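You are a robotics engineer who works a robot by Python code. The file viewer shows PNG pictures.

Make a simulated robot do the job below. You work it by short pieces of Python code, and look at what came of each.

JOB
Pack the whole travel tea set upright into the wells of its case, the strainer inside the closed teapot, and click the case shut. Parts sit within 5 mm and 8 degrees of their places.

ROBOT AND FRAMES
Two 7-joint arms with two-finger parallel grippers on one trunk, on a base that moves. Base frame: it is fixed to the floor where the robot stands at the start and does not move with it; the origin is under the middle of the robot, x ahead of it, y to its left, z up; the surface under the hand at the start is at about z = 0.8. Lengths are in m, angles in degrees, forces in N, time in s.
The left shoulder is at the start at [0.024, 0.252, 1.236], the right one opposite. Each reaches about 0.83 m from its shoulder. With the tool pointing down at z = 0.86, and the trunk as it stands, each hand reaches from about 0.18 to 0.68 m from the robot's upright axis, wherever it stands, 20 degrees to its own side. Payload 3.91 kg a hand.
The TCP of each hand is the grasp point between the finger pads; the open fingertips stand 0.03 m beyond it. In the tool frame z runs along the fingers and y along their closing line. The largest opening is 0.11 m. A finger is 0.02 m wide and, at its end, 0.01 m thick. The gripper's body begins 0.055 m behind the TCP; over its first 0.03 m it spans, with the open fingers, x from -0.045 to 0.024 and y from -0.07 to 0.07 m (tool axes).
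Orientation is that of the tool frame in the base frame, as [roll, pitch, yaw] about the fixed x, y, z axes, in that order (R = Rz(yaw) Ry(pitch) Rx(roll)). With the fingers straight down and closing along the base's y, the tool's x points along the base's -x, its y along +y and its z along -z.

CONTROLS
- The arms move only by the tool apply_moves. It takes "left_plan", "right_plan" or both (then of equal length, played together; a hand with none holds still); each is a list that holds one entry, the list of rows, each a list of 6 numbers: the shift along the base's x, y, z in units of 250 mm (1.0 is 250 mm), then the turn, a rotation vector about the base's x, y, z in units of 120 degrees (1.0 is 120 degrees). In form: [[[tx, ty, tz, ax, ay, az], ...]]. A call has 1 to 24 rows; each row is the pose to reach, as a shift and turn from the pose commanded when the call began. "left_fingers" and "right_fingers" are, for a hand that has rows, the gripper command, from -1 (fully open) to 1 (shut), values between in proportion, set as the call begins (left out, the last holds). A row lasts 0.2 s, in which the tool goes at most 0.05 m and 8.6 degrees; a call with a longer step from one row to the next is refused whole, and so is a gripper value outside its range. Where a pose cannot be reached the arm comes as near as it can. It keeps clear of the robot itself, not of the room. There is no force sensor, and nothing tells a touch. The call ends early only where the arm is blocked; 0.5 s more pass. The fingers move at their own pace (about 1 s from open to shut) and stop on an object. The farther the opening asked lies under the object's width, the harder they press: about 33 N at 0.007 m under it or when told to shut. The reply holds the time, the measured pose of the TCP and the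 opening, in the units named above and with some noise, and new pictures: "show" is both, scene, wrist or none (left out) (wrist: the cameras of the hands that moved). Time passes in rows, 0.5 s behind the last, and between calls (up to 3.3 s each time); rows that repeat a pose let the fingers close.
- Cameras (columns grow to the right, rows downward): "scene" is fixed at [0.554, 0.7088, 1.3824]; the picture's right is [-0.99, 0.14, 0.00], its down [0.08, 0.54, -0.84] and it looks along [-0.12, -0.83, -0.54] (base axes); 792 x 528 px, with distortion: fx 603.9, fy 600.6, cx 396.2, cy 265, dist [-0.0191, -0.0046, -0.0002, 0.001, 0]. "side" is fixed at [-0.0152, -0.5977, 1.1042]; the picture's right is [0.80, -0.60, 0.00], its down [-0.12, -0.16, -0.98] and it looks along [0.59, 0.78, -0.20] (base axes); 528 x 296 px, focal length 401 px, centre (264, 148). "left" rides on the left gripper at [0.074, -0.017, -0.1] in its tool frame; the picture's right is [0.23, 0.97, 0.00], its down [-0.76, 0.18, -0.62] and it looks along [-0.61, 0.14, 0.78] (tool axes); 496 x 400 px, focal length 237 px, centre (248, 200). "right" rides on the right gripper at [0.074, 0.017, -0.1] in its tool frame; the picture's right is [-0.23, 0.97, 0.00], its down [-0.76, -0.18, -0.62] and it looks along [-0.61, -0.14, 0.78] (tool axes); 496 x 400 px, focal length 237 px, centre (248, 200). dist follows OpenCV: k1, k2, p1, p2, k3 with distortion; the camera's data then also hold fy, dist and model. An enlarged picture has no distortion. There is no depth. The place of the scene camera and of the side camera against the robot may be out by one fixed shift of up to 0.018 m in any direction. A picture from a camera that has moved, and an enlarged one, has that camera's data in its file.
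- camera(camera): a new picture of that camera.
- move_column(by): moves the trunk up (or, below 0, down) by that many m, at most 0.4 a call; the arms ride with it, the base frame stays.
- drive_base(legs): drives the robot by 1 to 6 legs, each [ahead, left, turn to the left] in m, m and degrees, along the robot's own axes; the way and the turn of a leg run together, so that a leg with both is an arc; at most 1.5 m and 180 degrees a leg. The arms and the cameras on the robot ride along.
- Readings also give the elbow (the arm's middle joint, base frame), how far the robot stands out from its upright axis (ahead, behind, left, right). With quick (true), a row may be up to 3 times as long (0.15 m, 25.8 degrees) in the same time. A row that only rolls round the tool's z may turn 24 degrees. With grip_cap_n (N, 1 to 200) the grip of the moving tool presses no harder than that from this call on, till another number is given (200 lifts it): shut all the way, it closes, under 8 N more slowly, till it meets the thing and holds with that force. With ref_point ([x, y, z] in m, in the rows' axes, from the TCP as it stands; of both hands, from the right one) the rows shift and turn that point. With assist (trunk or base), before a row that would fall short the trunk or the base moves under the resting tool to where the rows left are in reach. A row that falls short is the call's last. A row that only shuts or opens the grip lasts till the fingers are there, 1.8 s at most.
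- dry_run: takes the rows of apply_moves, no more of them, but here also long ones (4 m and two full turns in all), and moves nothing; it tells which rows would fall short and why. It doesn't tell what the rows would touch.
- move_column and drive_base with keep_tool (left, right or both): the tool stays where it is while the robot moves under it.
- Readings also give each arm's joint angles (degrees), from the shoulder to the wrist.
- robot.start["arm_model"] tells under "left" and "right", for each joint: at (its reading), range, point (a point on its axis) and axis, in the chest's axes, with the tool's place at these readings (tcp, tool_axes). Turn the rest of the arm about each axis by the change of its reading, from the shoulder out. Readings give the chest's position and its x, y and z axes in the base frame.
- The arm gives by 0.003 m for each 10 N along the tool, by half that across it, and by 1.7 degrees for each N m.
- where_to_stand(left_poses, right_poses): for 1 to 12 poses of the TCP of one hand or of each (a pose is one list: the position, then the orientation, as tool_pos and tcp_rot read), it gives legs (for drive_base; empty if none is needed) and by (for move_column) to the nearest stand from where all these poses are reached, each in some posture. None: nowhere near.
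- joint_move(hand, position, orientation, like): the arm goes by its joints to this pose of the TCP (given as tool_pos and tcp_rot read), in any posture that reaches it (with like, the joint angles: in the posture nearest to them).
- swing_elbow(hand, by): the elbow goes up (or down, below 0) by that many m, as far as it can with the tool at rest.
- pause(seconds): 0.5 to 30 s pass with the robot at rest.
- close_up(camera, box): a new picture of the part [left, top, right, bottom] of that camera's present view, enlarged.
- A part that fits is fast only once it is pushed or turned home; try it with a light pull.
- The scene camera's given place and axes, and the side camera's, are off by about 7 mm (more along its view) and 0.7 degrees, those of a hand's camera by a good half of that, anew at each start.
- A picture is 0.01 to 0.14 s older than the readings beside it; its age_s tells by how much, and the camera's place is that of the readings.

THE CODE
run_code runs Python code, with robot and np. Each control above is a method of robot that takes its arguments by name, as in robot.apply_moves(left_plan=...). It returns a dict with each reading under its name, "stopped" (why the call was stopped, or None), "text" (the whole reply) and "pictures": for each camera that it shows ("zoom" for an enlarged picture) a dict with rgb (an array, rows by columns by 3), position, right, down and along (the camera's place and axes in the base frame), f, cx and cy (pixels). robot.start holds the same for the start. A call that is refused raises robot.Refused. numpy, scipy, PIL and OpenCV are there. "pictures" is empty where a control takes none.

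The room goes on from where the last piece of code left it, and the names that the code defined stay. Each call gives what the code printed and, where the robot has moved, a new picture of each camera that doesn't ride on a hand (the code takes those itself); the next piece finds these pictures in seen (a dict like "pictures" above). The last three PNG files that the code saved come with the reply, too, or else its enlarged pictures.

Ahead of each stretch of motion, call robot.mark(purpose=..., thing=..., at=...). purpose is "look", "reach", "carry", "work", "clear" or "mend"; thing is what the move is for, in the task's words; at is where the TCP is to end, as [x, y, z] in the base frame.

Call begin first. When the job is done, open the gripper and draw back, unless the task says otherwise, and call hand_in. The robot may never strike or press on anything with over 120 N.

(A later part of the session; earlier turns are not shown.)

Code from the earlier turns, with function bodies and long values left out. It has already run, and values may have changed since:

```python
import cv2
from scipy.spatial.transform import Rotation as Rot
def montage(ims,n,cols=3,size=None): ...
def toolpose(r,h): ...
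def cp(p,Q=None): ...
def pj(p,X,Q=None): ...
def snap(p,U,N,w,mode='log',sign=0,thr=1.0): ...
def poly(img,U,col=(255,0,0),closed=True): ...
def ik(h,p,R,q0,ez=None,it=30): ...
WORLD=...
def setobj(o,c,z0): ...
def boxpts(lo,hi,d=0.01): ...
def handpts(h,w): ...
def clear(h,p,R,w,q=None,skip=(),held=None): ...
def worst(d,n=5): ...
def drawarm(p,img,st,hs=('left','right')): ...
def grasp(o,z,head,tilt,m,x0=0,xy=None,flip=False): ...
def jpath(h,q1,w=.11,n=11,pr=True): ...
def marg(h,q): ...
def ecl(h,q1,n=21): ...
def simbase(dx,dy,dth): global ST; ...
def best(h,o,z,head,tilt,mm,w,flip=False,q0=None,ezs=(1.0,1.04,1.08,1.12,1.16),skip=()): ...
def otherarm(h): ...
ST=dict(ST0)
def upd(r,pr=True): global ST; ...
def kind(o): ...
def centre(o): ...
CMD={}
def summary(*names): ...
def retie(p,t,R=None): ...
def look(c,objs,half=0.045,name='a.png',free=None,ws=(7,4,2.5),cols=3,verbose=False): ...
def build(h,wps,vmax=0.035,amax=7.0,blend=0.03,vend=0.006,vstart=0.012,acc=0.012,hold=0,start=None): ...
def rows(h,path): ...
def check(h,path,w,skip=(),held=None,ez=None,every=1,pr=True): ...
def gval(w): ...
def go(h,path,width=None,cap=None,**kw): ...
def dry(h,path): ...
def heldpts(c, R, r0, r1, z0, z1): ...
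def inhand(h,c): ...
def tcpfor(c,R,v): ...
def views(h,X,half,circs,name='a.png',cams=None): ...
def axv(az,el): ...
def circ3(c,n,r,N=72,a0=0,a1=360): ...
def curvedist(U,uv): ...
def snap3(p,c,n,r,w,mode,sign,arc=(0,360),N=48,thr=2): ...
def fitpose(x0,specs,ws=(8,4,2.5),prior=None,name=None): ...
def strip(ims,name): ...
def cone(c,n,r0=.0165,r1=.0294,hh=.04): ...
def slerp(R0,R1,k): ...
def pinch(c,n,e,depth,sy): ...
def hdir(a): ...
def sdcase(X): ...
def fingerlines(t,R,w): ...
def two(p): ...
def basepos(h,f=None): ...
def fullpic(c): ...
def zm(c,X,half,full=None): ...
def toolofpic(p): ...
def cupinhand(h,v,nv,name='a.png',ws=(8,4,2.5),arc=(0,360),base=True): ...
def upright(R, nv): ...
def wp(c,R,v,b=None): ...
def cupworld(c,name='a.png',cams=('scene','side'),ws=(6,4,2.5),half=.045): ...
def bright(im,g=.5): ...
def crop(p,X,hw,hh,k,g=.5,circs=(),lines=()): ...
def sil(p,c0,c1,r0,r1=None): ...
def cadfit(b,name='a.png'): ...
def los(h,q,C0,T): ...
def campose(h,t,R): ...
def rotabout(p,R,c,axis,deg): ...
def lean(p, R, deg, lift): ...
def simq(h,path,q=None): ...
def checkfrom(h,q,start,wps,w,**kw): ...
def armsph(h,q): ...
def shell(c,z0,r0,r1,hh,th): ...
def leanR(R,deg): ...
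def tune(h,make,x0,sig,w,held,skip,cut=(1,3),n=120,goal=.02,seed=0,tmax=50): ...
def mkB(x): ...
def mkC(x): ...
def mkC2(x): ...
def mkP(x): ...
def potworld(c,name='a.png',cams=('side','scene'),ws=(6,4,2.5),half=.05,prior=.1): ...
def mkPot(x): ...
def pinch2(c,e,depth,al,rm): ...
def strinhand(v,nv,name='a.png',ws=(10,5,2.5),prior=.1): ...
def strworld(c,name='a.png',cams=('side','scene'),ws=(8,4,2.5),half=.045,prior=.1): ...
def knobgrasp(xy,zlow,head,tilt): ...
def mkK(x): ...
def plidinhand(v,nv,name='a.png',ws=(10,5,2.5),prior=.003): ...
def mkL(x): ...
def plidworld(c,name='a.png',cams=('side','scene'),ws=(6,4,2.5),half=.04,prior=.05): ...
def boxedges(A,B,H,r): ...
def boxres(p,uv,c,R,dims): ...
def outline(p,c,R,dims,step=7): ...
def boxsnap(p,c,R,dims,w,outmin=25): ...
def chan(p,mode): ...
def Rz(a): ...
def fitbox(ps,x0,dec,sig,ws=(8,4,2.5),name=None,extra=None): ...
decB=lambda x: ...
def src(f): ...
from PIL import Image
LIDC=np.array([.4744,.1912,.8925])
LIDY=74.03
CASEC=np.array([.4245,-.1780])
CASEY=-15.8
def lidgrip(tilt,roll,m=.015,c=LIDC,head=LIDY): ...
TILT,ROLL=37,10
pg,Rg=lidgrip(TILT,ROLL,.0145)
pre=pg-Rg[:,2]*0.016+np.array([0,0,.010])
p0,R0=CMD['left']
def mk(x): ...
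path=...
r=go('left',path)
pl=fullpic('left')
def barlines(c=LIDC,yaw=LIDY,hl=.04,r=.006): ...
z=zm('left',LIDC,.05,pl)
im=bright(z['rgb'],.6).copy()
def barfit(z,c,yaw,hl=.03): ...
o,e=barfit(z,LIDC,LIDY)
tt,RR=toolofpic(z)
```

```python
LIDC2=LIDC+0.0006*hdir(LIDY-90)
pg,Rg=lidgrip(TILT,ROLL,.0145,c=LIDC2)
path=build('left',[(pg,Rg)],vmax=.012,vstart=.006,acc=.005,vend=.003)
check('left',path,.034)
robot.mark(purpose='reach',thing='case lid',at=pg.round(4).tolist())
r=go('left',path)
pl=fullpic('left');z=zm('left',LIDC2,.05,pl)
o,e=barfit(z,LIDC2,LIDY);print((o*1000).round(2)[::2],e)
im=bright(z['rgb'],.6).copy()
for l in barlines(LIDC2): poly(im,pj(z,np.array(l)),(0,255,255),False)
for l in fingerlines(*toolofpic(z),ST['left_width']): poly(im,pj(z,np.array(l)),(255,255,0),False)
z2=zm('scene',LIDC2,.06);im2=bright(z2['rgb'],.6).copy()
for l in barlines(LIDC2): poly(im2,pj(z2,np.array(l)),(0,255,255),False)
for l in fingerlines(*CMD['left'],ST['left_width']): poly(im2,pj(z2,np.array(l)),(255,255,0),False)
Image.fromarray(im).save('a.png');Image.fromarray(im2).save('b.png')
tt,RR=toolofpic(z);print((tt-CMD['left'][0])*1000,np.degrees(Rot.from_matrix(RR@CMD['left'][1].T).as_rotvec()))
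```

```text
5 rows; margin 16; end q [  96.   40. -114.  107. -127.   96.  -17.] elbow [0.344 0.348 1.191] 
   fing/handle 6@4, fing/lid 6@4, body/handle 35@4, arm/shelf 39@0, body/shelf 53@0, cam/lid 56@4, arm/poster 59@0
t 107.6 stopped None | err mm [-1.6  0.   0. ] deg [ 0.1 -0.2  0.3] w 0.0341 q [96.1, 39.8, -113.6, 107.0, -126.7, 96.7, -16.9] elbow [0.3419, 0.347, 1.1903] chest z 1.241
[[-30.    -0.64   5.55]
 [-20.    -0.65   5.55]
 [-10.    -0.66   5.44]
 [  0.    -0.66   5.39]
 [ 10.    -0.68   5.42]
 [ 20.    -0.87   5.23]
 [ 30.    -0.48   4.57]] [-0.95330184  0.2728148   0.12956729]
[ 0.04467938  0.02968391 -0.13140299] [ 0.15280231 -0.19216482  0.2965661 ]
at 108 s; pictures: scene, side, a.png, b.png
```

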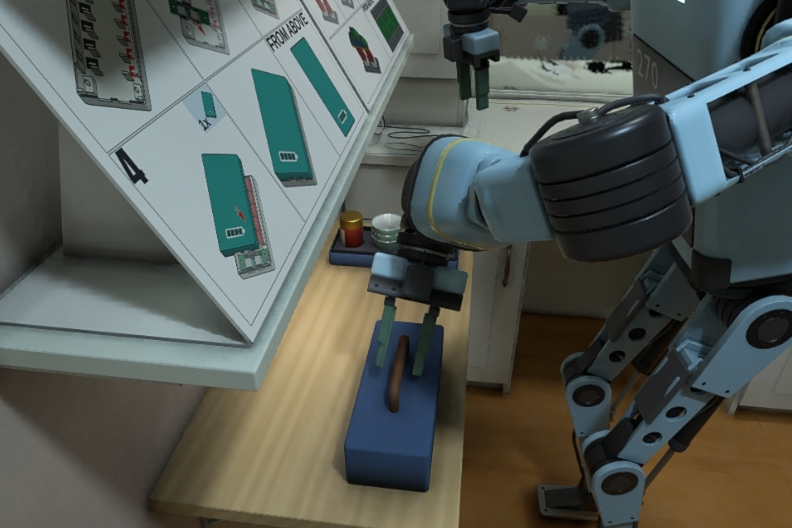

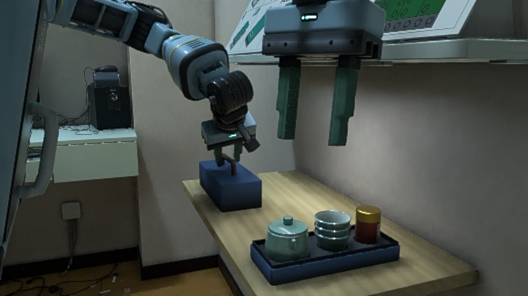

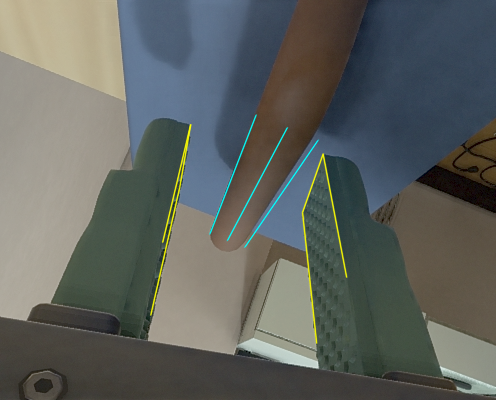

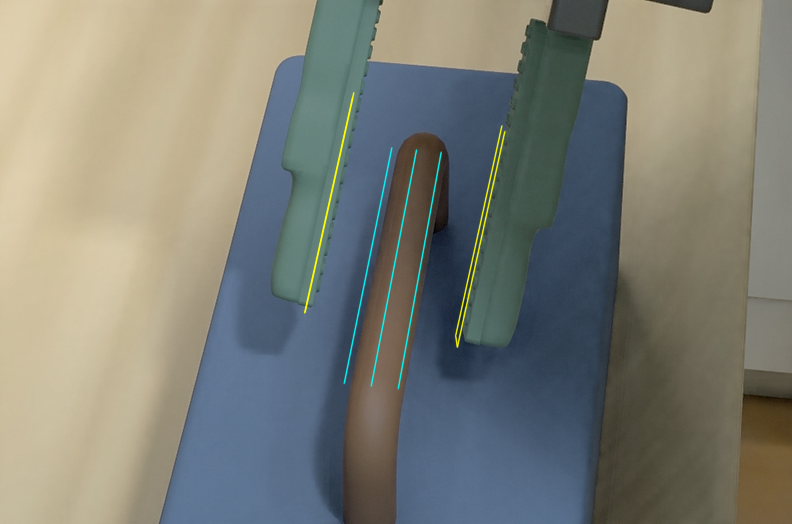

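```python
LID0=dict(scene=zm('scene',np.r_[LIDC[:2],.84],.15),side=zm('side',np.r_[LIDC[:2],.84],.12),left=pl)
robot.mark(purpose='reach',thing='case lid',at=pg.round(4).tolist())
r=go('left',[CMD['left']],width=0,cap=200) if False else None
a=robot.apply_moves(left_plan=[[[0,0,0,0,0,0]]],left_fingers=1,grip_cap_n=200);upd(a,False);print(a['t'],a['stopped'],ST['left_width'],ST['left_tool_pos'],ST['left_tcp_rot'])
LID1=dict(scene=zm('scene',np.r_[LIDC[:2],.84],.15),side=zm('side',np.r_[LIDC[:2],.84],.12),left=fullpic('left'))
strip([bright(LID0['scene']['rgb'],.6),bright(LID1['scene']['rgb'],.6)],'a.png')
Image.fromarray(bright(LID1['left']['rgb'],.6)).resize((992,800),Image.LANCZOS).save('b.png')
```

```text
108.1 None 0.0112 [0.4686, 0.1828, 0.9045] [-167.3, 36.4, -98.6]
at 108 s; pictures: scene, side, a.png, b.png
```

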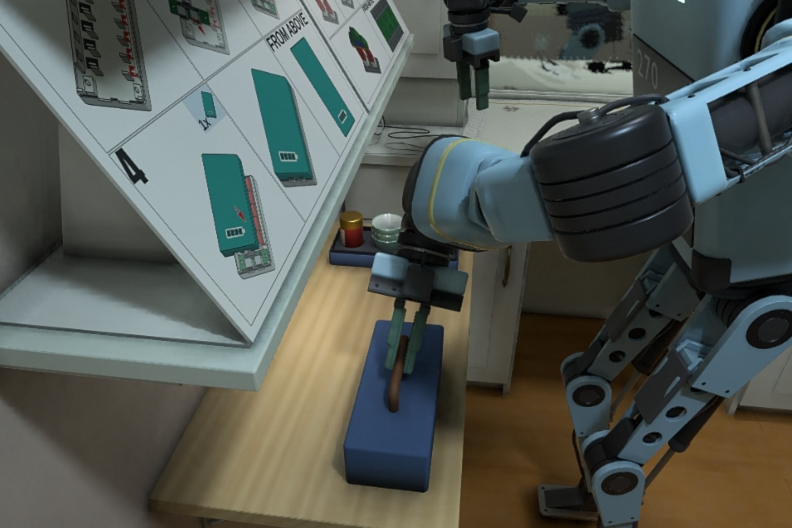

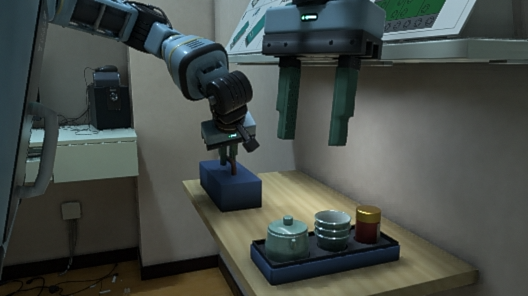

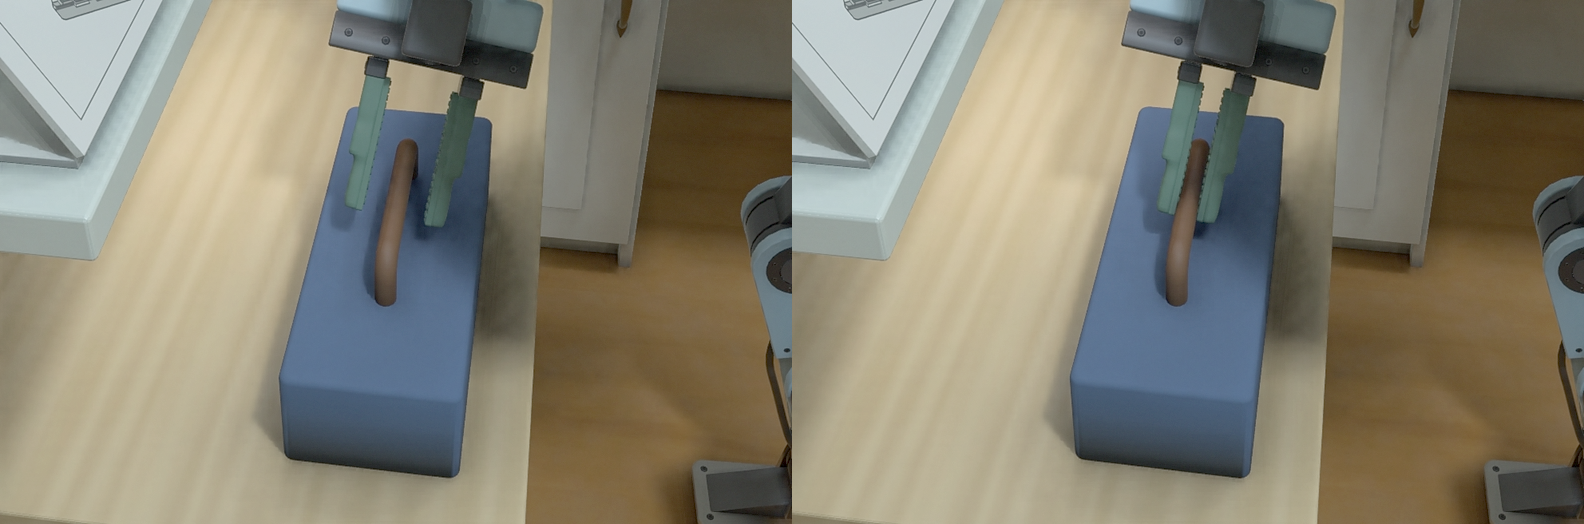

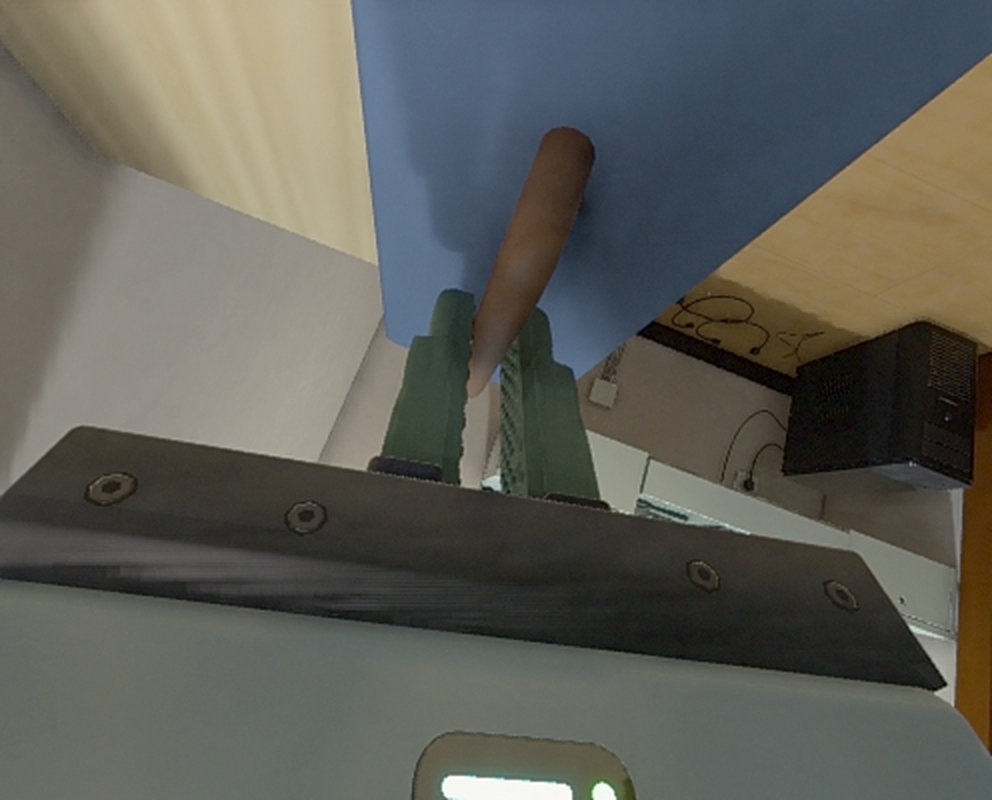

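```python
CB=np.r_[CASEC,.82]
REF=dict(side=zm('side',CB,.13),right=fullpic('right'))
pg,Rg=CMD['left']
# lid frame: origin at the middle of its lower rim plane
LC0=np.array([.4744,.1912,.8])+0.0009*hdir(LIDY-90);LR0=Rz(np.radians(LIDY+.1))
Lv=Rg.T@(LC0-pg);LRt=Rg.T@LR0
def lidtcp(c,yaw,roll=0,pitch=0):
    RL=Rz(np.radians(yaw))@Rot.from_euler('xy',[roll,pitch],degrees=True).as_matrix();R=RL@LRt.T
    return np.array(c)-R@Lv,R
box=boxpts([-.111,-.0467,0],[.111,.0467,.0635],.008)
box=box[(np.abs(box[:,0])>.1105)|(np.abs(box[:,1])>.046)|(box[:,2]>.063)]
heldL=Lv+box@LRt.T;print(len(heldL))
WORLD.pop('lid',None);WORLD.pop('handle',None)
WORLD['knob']=lambda X:np.minimum(np.maximum(np.linalg.norm(X[:,:2]-[.3627,-.1593],axis=1)-.009,X[:,2]-.883),np.maximum(np.linalg.norm(X[:,:2]-[.3627,-.1593],axis=1)-.03,X[:,2]-.872))
U=hdir(-15.6);V=hdir(74.4)
def mk(x):
    a=LC0+[0,0,x[0]]+x[1]*U+x[2]*V
    b=np.r_[(LC0[:2]+CASEC)/2,.8+x[3]]+x[4]*U
    c=np.r_[CASEC,.8+x[6]]+x[7]*U+x[8]*V
    d=np.r_[CASEC,.8+x[9]]+x[10]*U
    e=np.r_[CASEC,.876]
    return build('left',[lidtcp(a,LIDY-2)+(.02,),lidtcp(b,LIDY-90*x[5])+(.08,),lidtcp(c,CASEY+3)+(.03,),lidtcp(d,CASEY)+(.015,),lidtcp(e,CASEY)],vmax=.036,amax=7,vstart=.008,acc=.009,vend=.005)
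x0=[.035,-.005,-.01,.075,-.03,.6,.096,-.018,.07,.094,-.01]
path=mk(x0)
check('left',path,.0112,held=heldL,skip=(('held','table'),))
x=tune('left',mk,x0,[.005,.004,.005,.008,.008,.05,.003,.005,.01,.003,.004],.0112,heldL,(),cut=(3,2),n=150,goal=.018)
path=mk(x)
D=check('left',path,.0112,held=heldL,skip=(('held','table'),))
Image.fromarray(bright(REF['right']['rgb'],.6)).resize((992,800),Image.LANCZOS).save('b.png')
Image.fromarray(bright(REF['side']['rgb'],.6)).resize((1584,888),Image.LANCZOS).save('a.png')
```

```text
1017
21 rows; margin 15; end q [ 106.    8. -111.  106. -135.   68.  -68.] elbow [0.377 0.165 1.241] 
   held/cad 11@19, held/knob 12@16, held/cupA 16@20, held/pot 17@20, body/shelf 25@19, arm/shelf 42@1, held/case 45@20
tuned 150 [0.022, 0.0, -0.047, 0.07, -0.006, 0.478, 0.105, -0.021, 0.073, 0.098, -0.002]
21 rows; margin 14; end q [ 106.    8. -111.  106. -135.   68.  -68.] elbow [0.377 0.165 1.24 ] 
   held/cad 12@20, held/knob 16@19, held/cupA 16@20, held/pot 17@20, body/shelf 19@17, body/poster 37@17, arm/shelf 41@2
at 108 s; pictures: b.png, a.png
```

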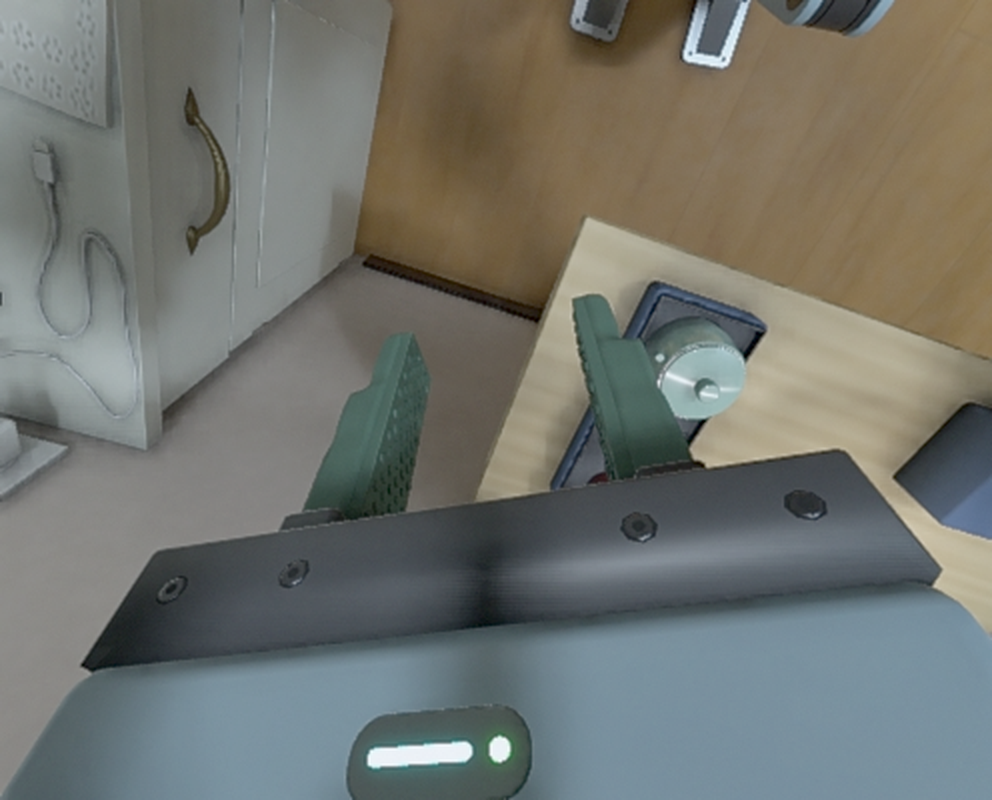

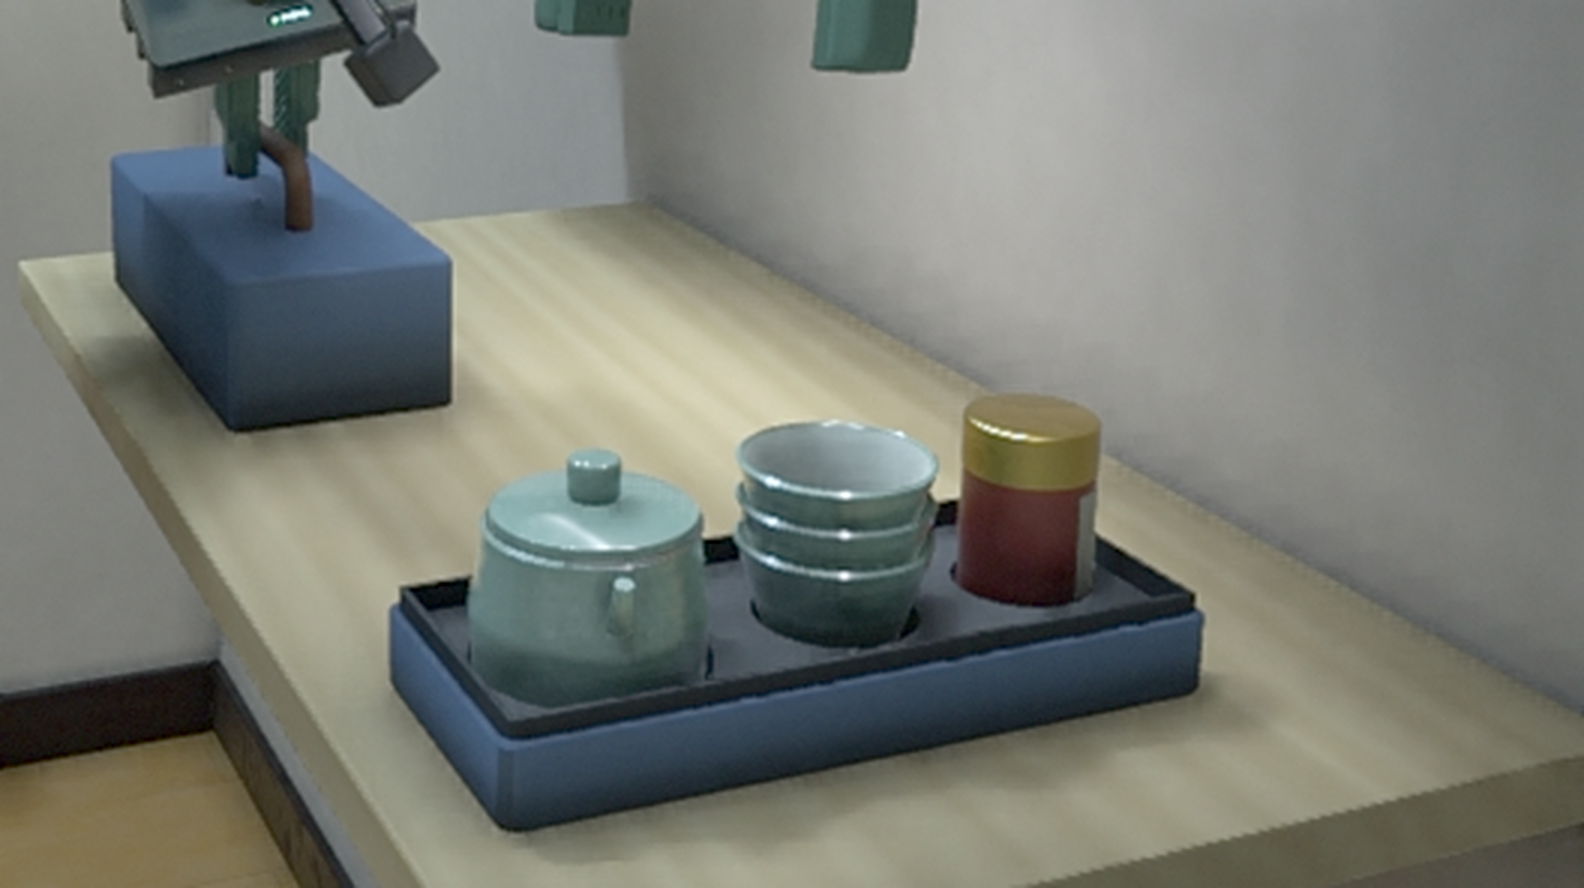

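```python
x=[.032,-.003,-.012,.074,-.02,.55,.099,-.018,.07,.096,-.007]
path=mk(x)
D=check('left',path,.0112,held=heldL,skip=(('held','table'),))
print([round((p+R@Lv)[2],3) for p,R in path])
rr=robot.dry_run(left_plan=rows('left',path));print(rr['text'][:300])
if min(v[0] for v in D.values())>.009 and 'every row' in rr['text']:
    robot.mark(purpose='carry',thing='case lid',at=lidtcp(np.r_[CASEC,.825],CASEY)[0].round(4).tolist())
    r=go('left',path)
    CH=np.r_[CASEC,.865]
    H1=dict(scene=zm('scene',CH,.14),side=zm('side',CH,.14),left=fullpic('left'),right=fullpic('right'))
    Image.fromarray(bright(H1['scene']['rgb'],.6)).resize((1584,1056),Image.LANCZOS).save('a.png')
    Image.fromarray(bright(H1['side']['rgb'],.6)).resize((1584,888),Image.LANCZOS).save('b.png')
    strip([bright(H1['left']['rgb'],.6),bright(H1['right']['rgb'],.6)],'c.png')
```

```text
21 rows; margin 16; end q [ 106.    8. -111.  106. -135.   68.  -68.] elbow [0.377 0.165 1.24 ] 
   held/cad 11@19, held/knob 14@16, held/cupA 16@20, held/pot 17@20, body/shelf 23@18, arm/shelf 41@1, body/poster 41@17
[np.float64(0.807), np.float64(0.821), np.float64(0.834), np.float64(0.84), np.float64(0.846), np.float64(0.852), np.float64(0.858), np.float64(0.864), np.float64(0.869), np.float64(0.874), np.float64(0.879), np.float64(0.884), np.float64(0.888), np.float64(0.893), np.float64(0.897), np.float64(0.898), np.float64(0.897), np.float64(0.896), np.float64(0.889), np.float64(0.88), np.float64(0.876)]
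every row is in reach
t 112.7 stopped None | err mm [ 1.  -0.2  0.4] deg [ 0.2  0.1 -0. ] w 0.0111 q [105.3, 7.8, -111.1, 105.7, -134.4, 67.5, -68.8] elbow [0.3732, 0.1663, 1.24] chest z 1.2423
at 113 s; pictures: scene, side, a.png, b.png, c.png
```

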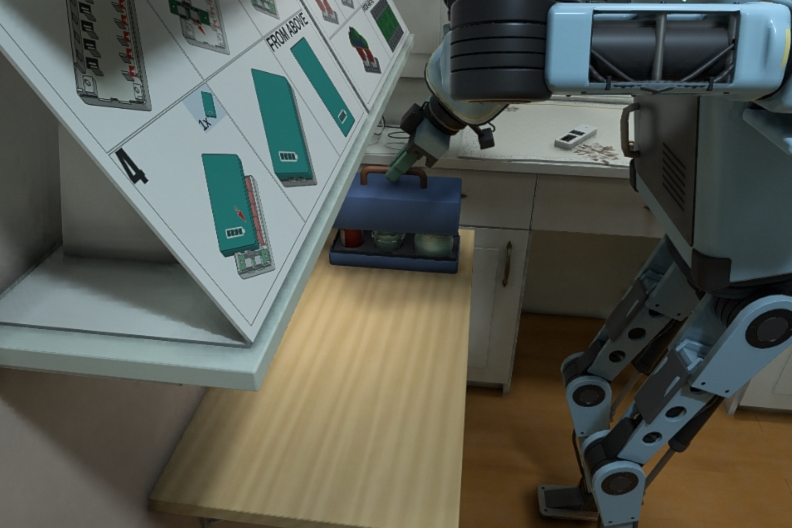

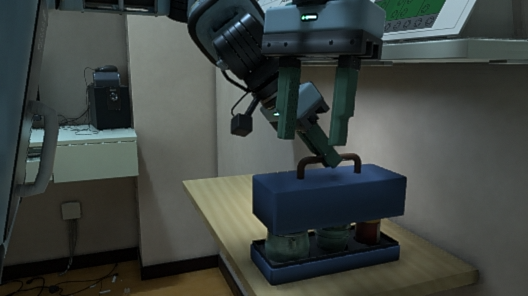

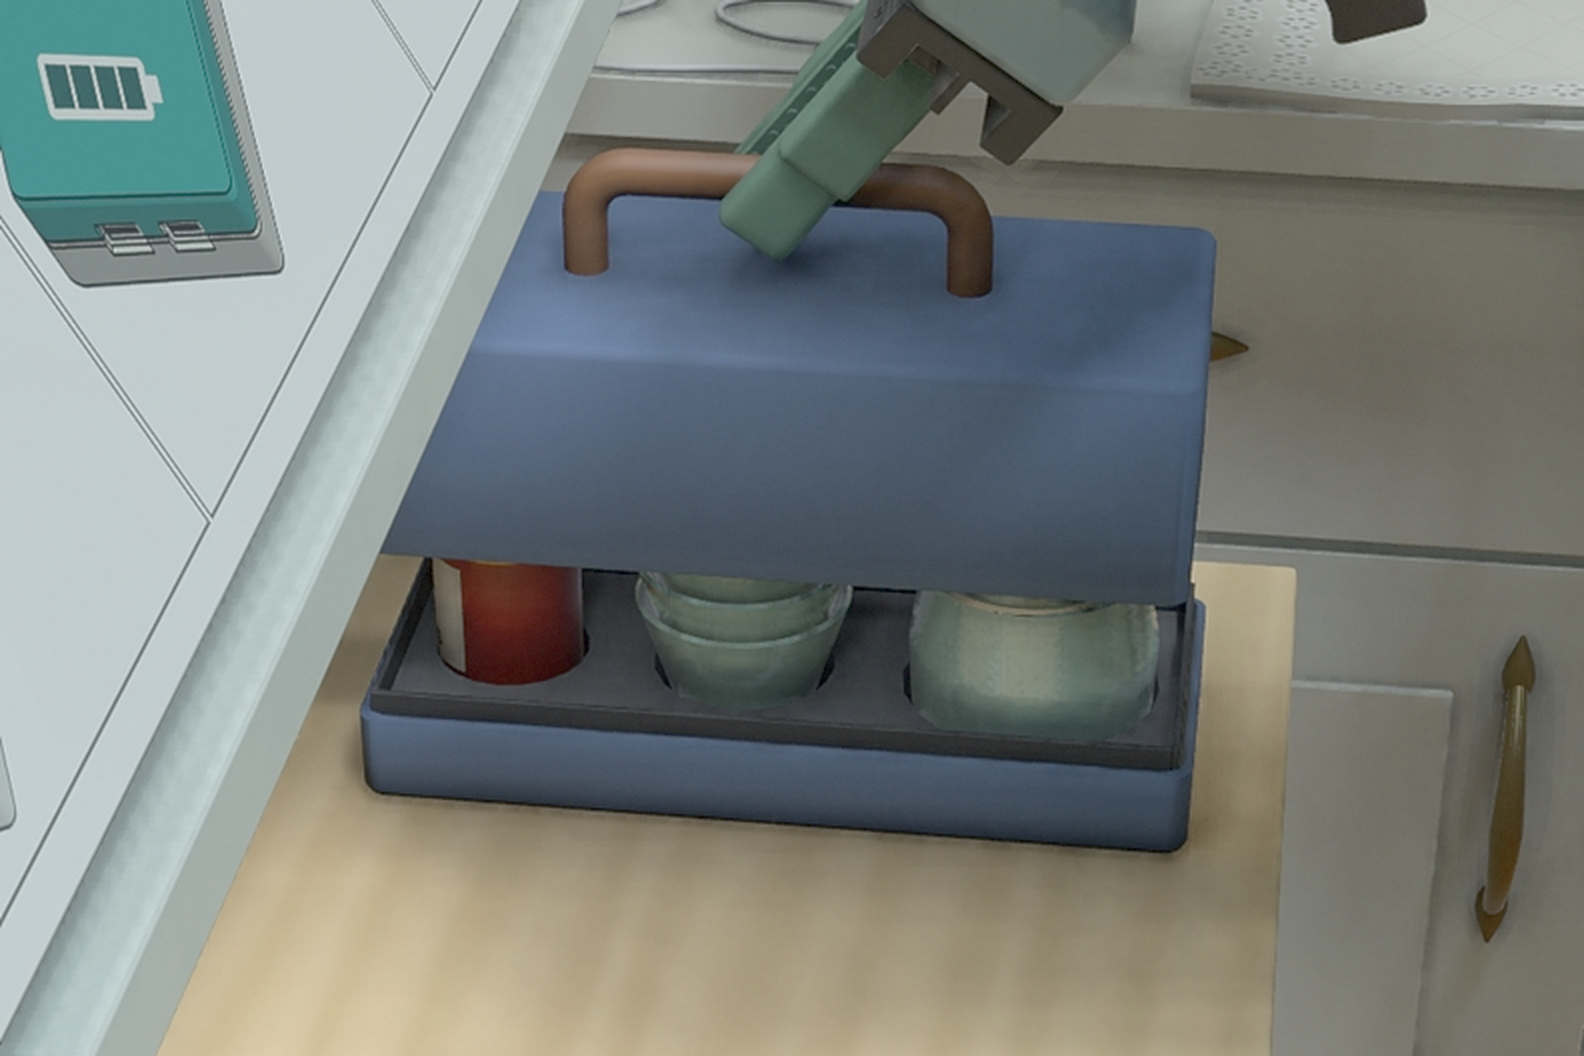

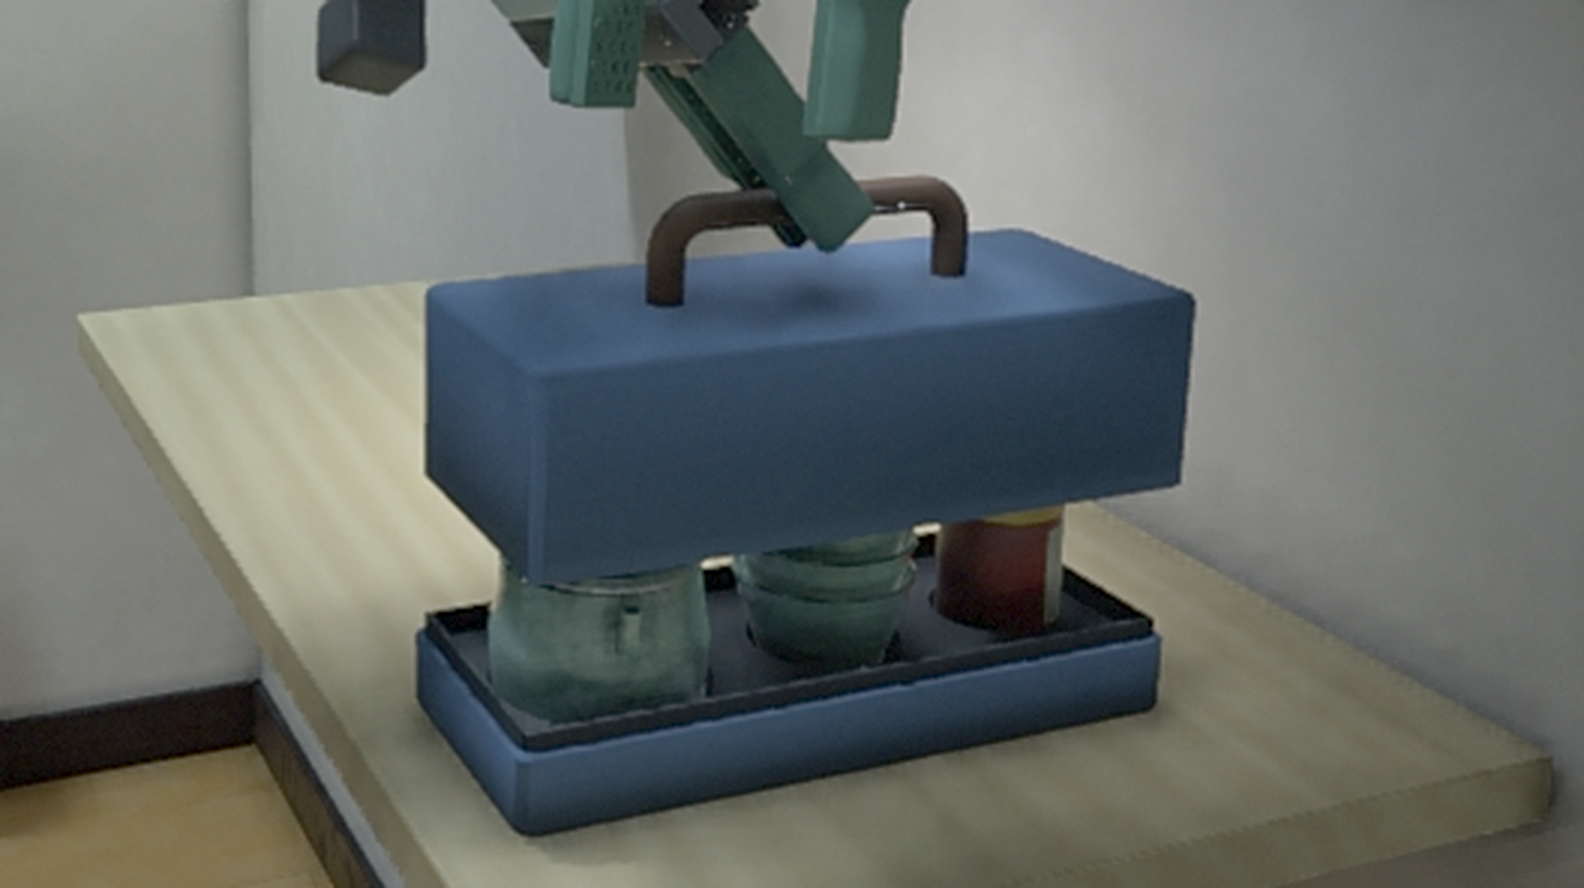

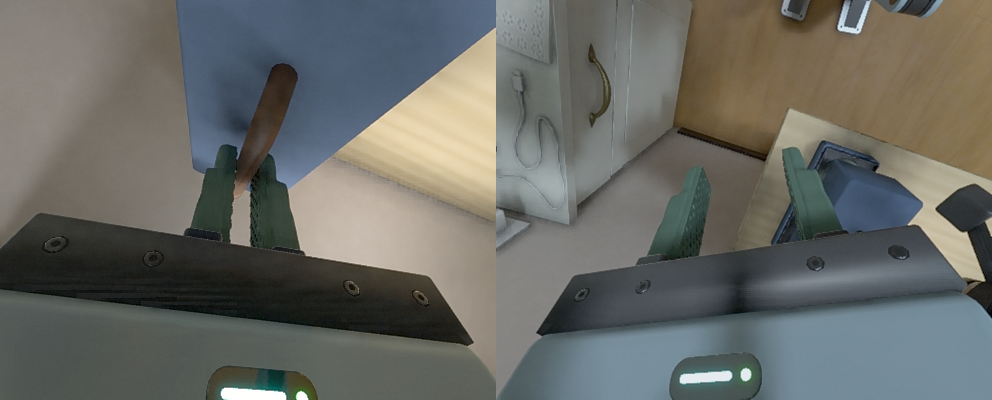

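```python
from scipy.optimize import least_squares
from scipy.ndimage import map_coordinates, gaussian_filter
_th=np.linspace(0,np.pi/2,9)
def corner_pts(A,B,r,z):
    return np.vstack([np.c_[sx*(A-r+r*np.cos(_th)),sy*(B-r+r*np.sin(_th)),np.full(len(_th),z)] for sx in(1,-1) for sy in(1,-1)])
def rbox(A,B,r,z0,z1,rb,rt):
    L=[]
    for a in np.linspace(0,np.pi/2,6):
        d=rt*(1-np.cos(a));L.append(corner_pts(A-d,B-d,max(r-d,1e-5),z1-rt+rt*np.sin(a)))
        d=rb*(1-np.cos(a));L.append(corner_pts(A-d,B-d,max(r-d,1e-5),z0+rb-rb*np.sin(a)))
    return np.vstack(L)
def Rypr(yaw,roll,pitch): return Rz(np.radians(yaw))@Rot.from_euler('xy',[roll,pitch],degrees=True).as_matrix()
# parameters in mm / deg; lid pose is relative to the case
G0=dict(cx=424.5,cy=-178.,cyaw=-15.8,cz=800.,A=111.,B=46.6,r=4.,rb=4.,hb=25.,a=107.9,b=43.4,hl=31.6,
        lx=0.,ly=0.,lz=76.,lyaw=0.,lroll=0.,lpitch=0.,LA=111.,LB=46.6,LH=63.5,Lr=4.,Lrt=4.)
def frames(g):
    c=np.array([g['cx'],g['cy'],g['cz']])/1e3;Rc=Rz(np.radians(g['cyaw']))
    return (c,Rc),(c+Rc@np.array([g['lx'],g['ly'],g['lz']])/1e3,Rc@Rypr(g['lyaw'],g['lroll'],g['lpitch']))
def mpts(g,o):
    (c,Rc),(l,Rl)=frames(g)
    if o=='base': return c+rbox(g['A'],g['B'],g['r'],0,g['hb'],g['rb'],g['rb'])/1e3@Rc.T
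    if o=='lip': return c+np.array([[sx*g['a'],sy*g['b'],z] for sx in(1,-1) for sy in(1,-1) for z in(g['hb'],g['hl'])])/1e3@Rc.T
    if o=='lid': return l+rbox(g['LA'],g['LB'],g['Lr'],0,g['LH'],0,g['Lrt'])/1e3@Rl.T
def hull(p,X,step=6):
    Uv=pj(p,X);idx=cv2.convexHull(Uv.astype(np.float32),returnPoints=False)[:,0];idx=np.r_[idx,idx[0]];Hh=Uv[idx]
    s=np.r_[0,np.cumsum(np.linalg.norm(np.diff(Hh,axis=0),axis=1))];t=np.arange(0,s[-1],step)
    at=lambda t,Y:np.stack([np.interp(t%s[-1],s,Y[:,k]) for k in range(Y.shape[1])],1)
    Q=at(t,Hh);T=at(t+.3,Hh)-at(t-.3,Hh);N=np.c_[T[:,1],-T[:,0]];N/=np.linalg.norm(N,axis=1)[:,None];N*=np.sign(((Q-Q.mean(0))*N).sum(1))[:,None]
    return Q,N,at(t,X[idx]),Hh
def overlay(p,g,k=2,gam=.6,objs=('base','lip','lid')):
    im=cv2.resize(bright(p['rgb'],gam),None,fx=k,fy=k,interpolation=cv2.INTER_CUBIC)
    for o,col in (('base',(255,255,0)),('lip',(0,255,0)),('lid',(255,0,255))):
        if o in objs:
            Q=hull(p,mpts(g,o),5)[0]*k
            for u,v in Q: cv2.circle(im,(int((u-.5)*16),int((v-.5)*16)),14,col,-1,cv2.LINE_AA,4)
    return im
def shots(zc=.85):
    fs,fd,fr=fullpic('scene'),fullpic('side'),fullpic('right');c=np.r_[CASEC,zc];u=hdir(CASEY)
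    return dict(sc=zm('scene',c,.125,fs),scN=zm('scene',c-u*.06,.07,fs),scF=zm('scene',c+u*.06,.07,fs),sd=zm('side',c,.13,fd),sdN=zm('side',c-u*.075,.075,fd),sdF=zm('side',c+u*.07,.075,fd),rt=zm('right',np.r_[CASEC,.84]-u*.1,.075,fr))
S1=shots(.862)
for k,p in S1.items(): print(k,p['rgb'].shape,round(p['f']))
Image.fromarray(overlay(S1['sc'],G0)).save('a.png');Image.fromarray(overlay(S1['sd'],G0,3)).save('b.png');Image.fromarray(overlay(S1['rt'],G0)).save('c.png')
```

```text
sc (524, 792, 3) 2166
scN (524, 792, 3) 3572
scF (524, 792, 3) 3572
sd (296, 528, 3) 718
sdN (296, 528, 3) 1188
sdF (296, 528, 3) 1300
rt (400, 496, 3) 926
at 113 s; pictures: a.png, b.png, c.png
```

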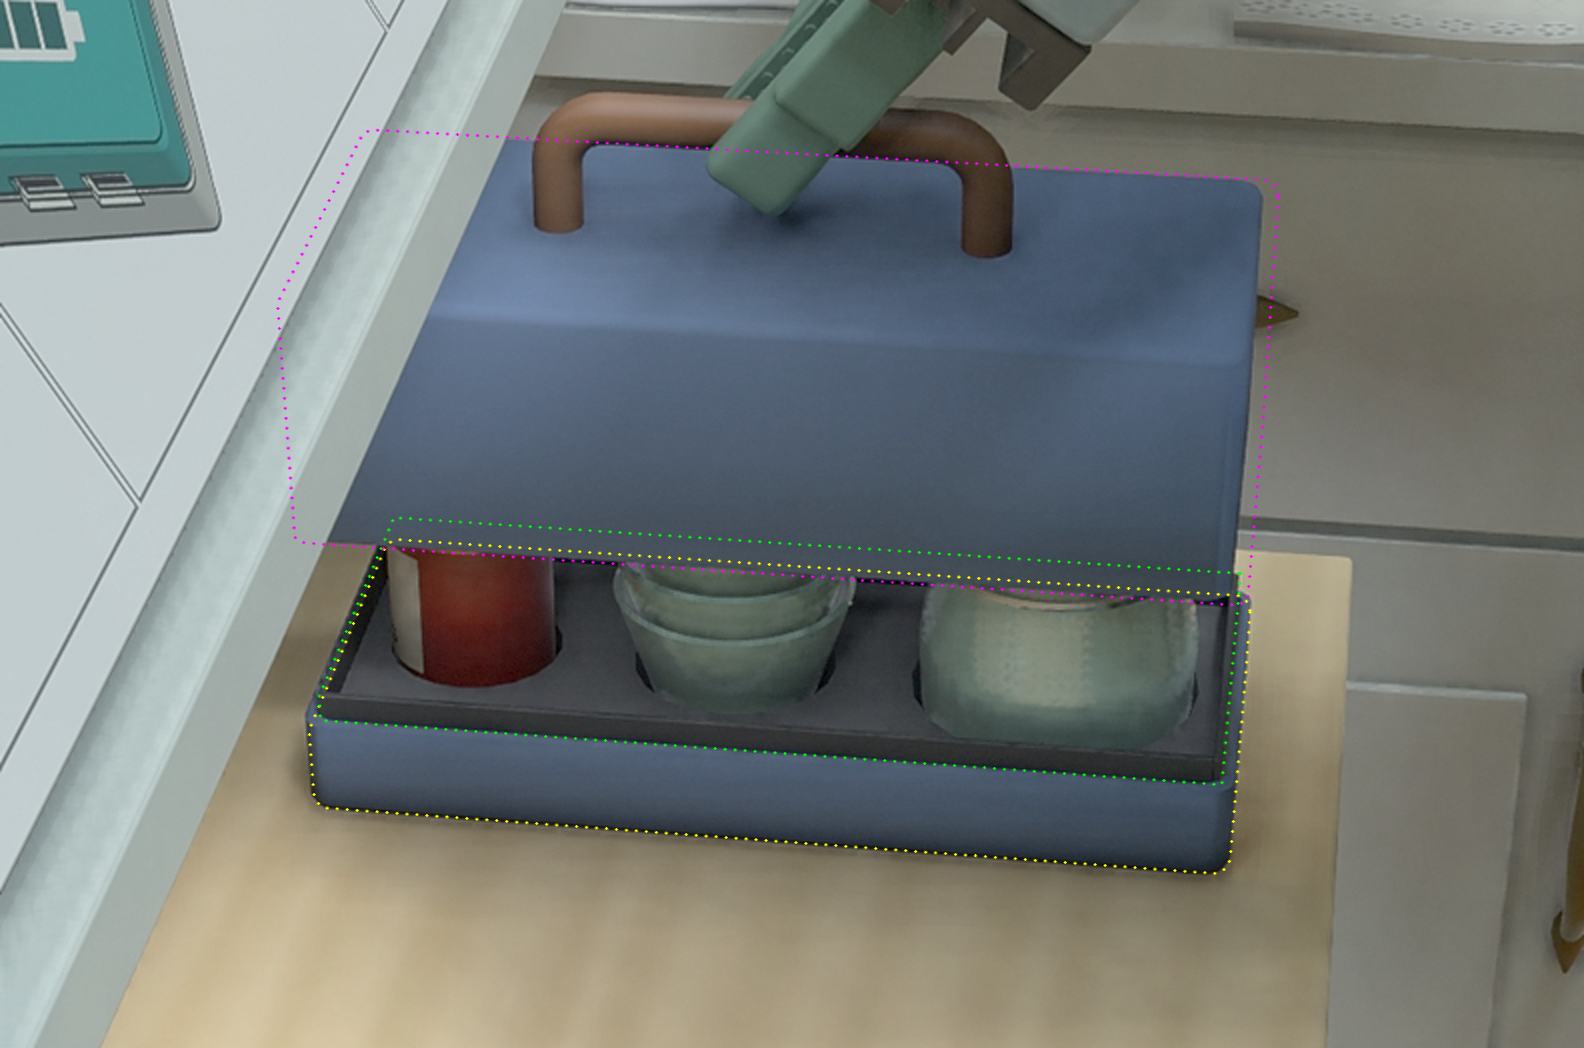

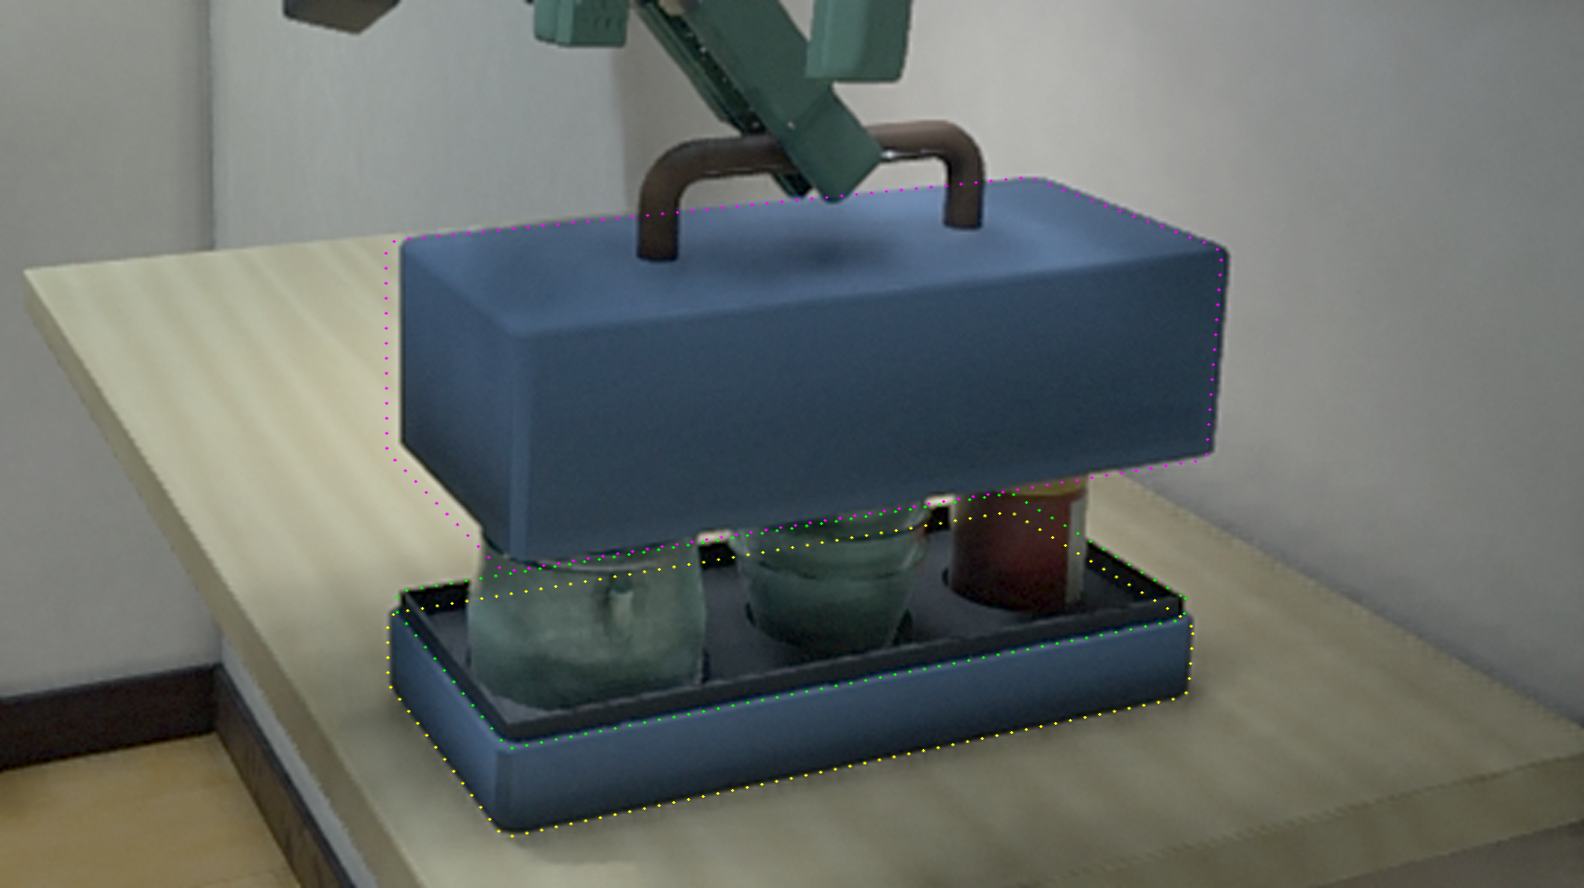

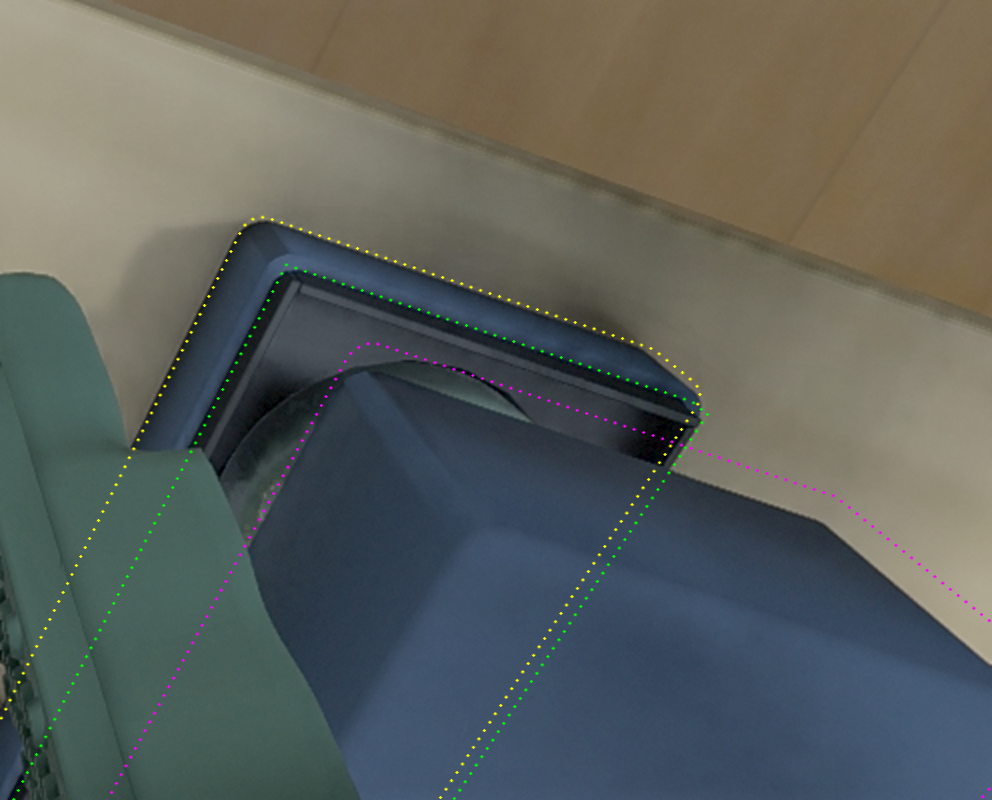

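```python
fs,fd,fr=fullpic('scene'),fullpic('side'),fullpic('right')
(c,Rc),(l,Rl)=frames(G0)
def P_(x,y,z): return c+Rc@np.array([x,y,z])/1e3
Z=dict(a=zm('side',P_(-108,-45,50),.03,fd),b=zm('side',P_(-108,45,50),.03,fd),c=zm('side',P_(108,-45,50),.03,fd),d=zm('right',P_(-108,-45,55),.02,fr),e=zm('right',P_(-108,45,55),.02,fr))
for k,p in Z.items(): print(k,p['rgb'].shape,round(p['f']))
montage([cv2.resize(bright(Z[k]['rgb'],.5),None,fx=1.8,fy=1.8,interpolation=cv2.INTER_CUBIC) for k in 'abc'],'a.png',2)
strip([cv2.resize(bright(Z[k]['rgb'],.5),None,fx=1.9,fy=1.9,interpolation=cv2.INTER_CUBIC) for k in 'de'],'b.png')
Image.fromarray(cv2.resize(bright(S1['scN']['rgb'],.5),None,fx=2,fy=2,interpolation=cv2.INTER_CUBIC)).save('c.png')
```

```text
a (296, 528, 3) 2376
b (296, 528, 3) 2409
c (296, 528, 3) 2409
d (400, 496, 3) 1417
e (400, 496, 3) 1416
at 113 s; pictures: a.png, b.png, c.png
```

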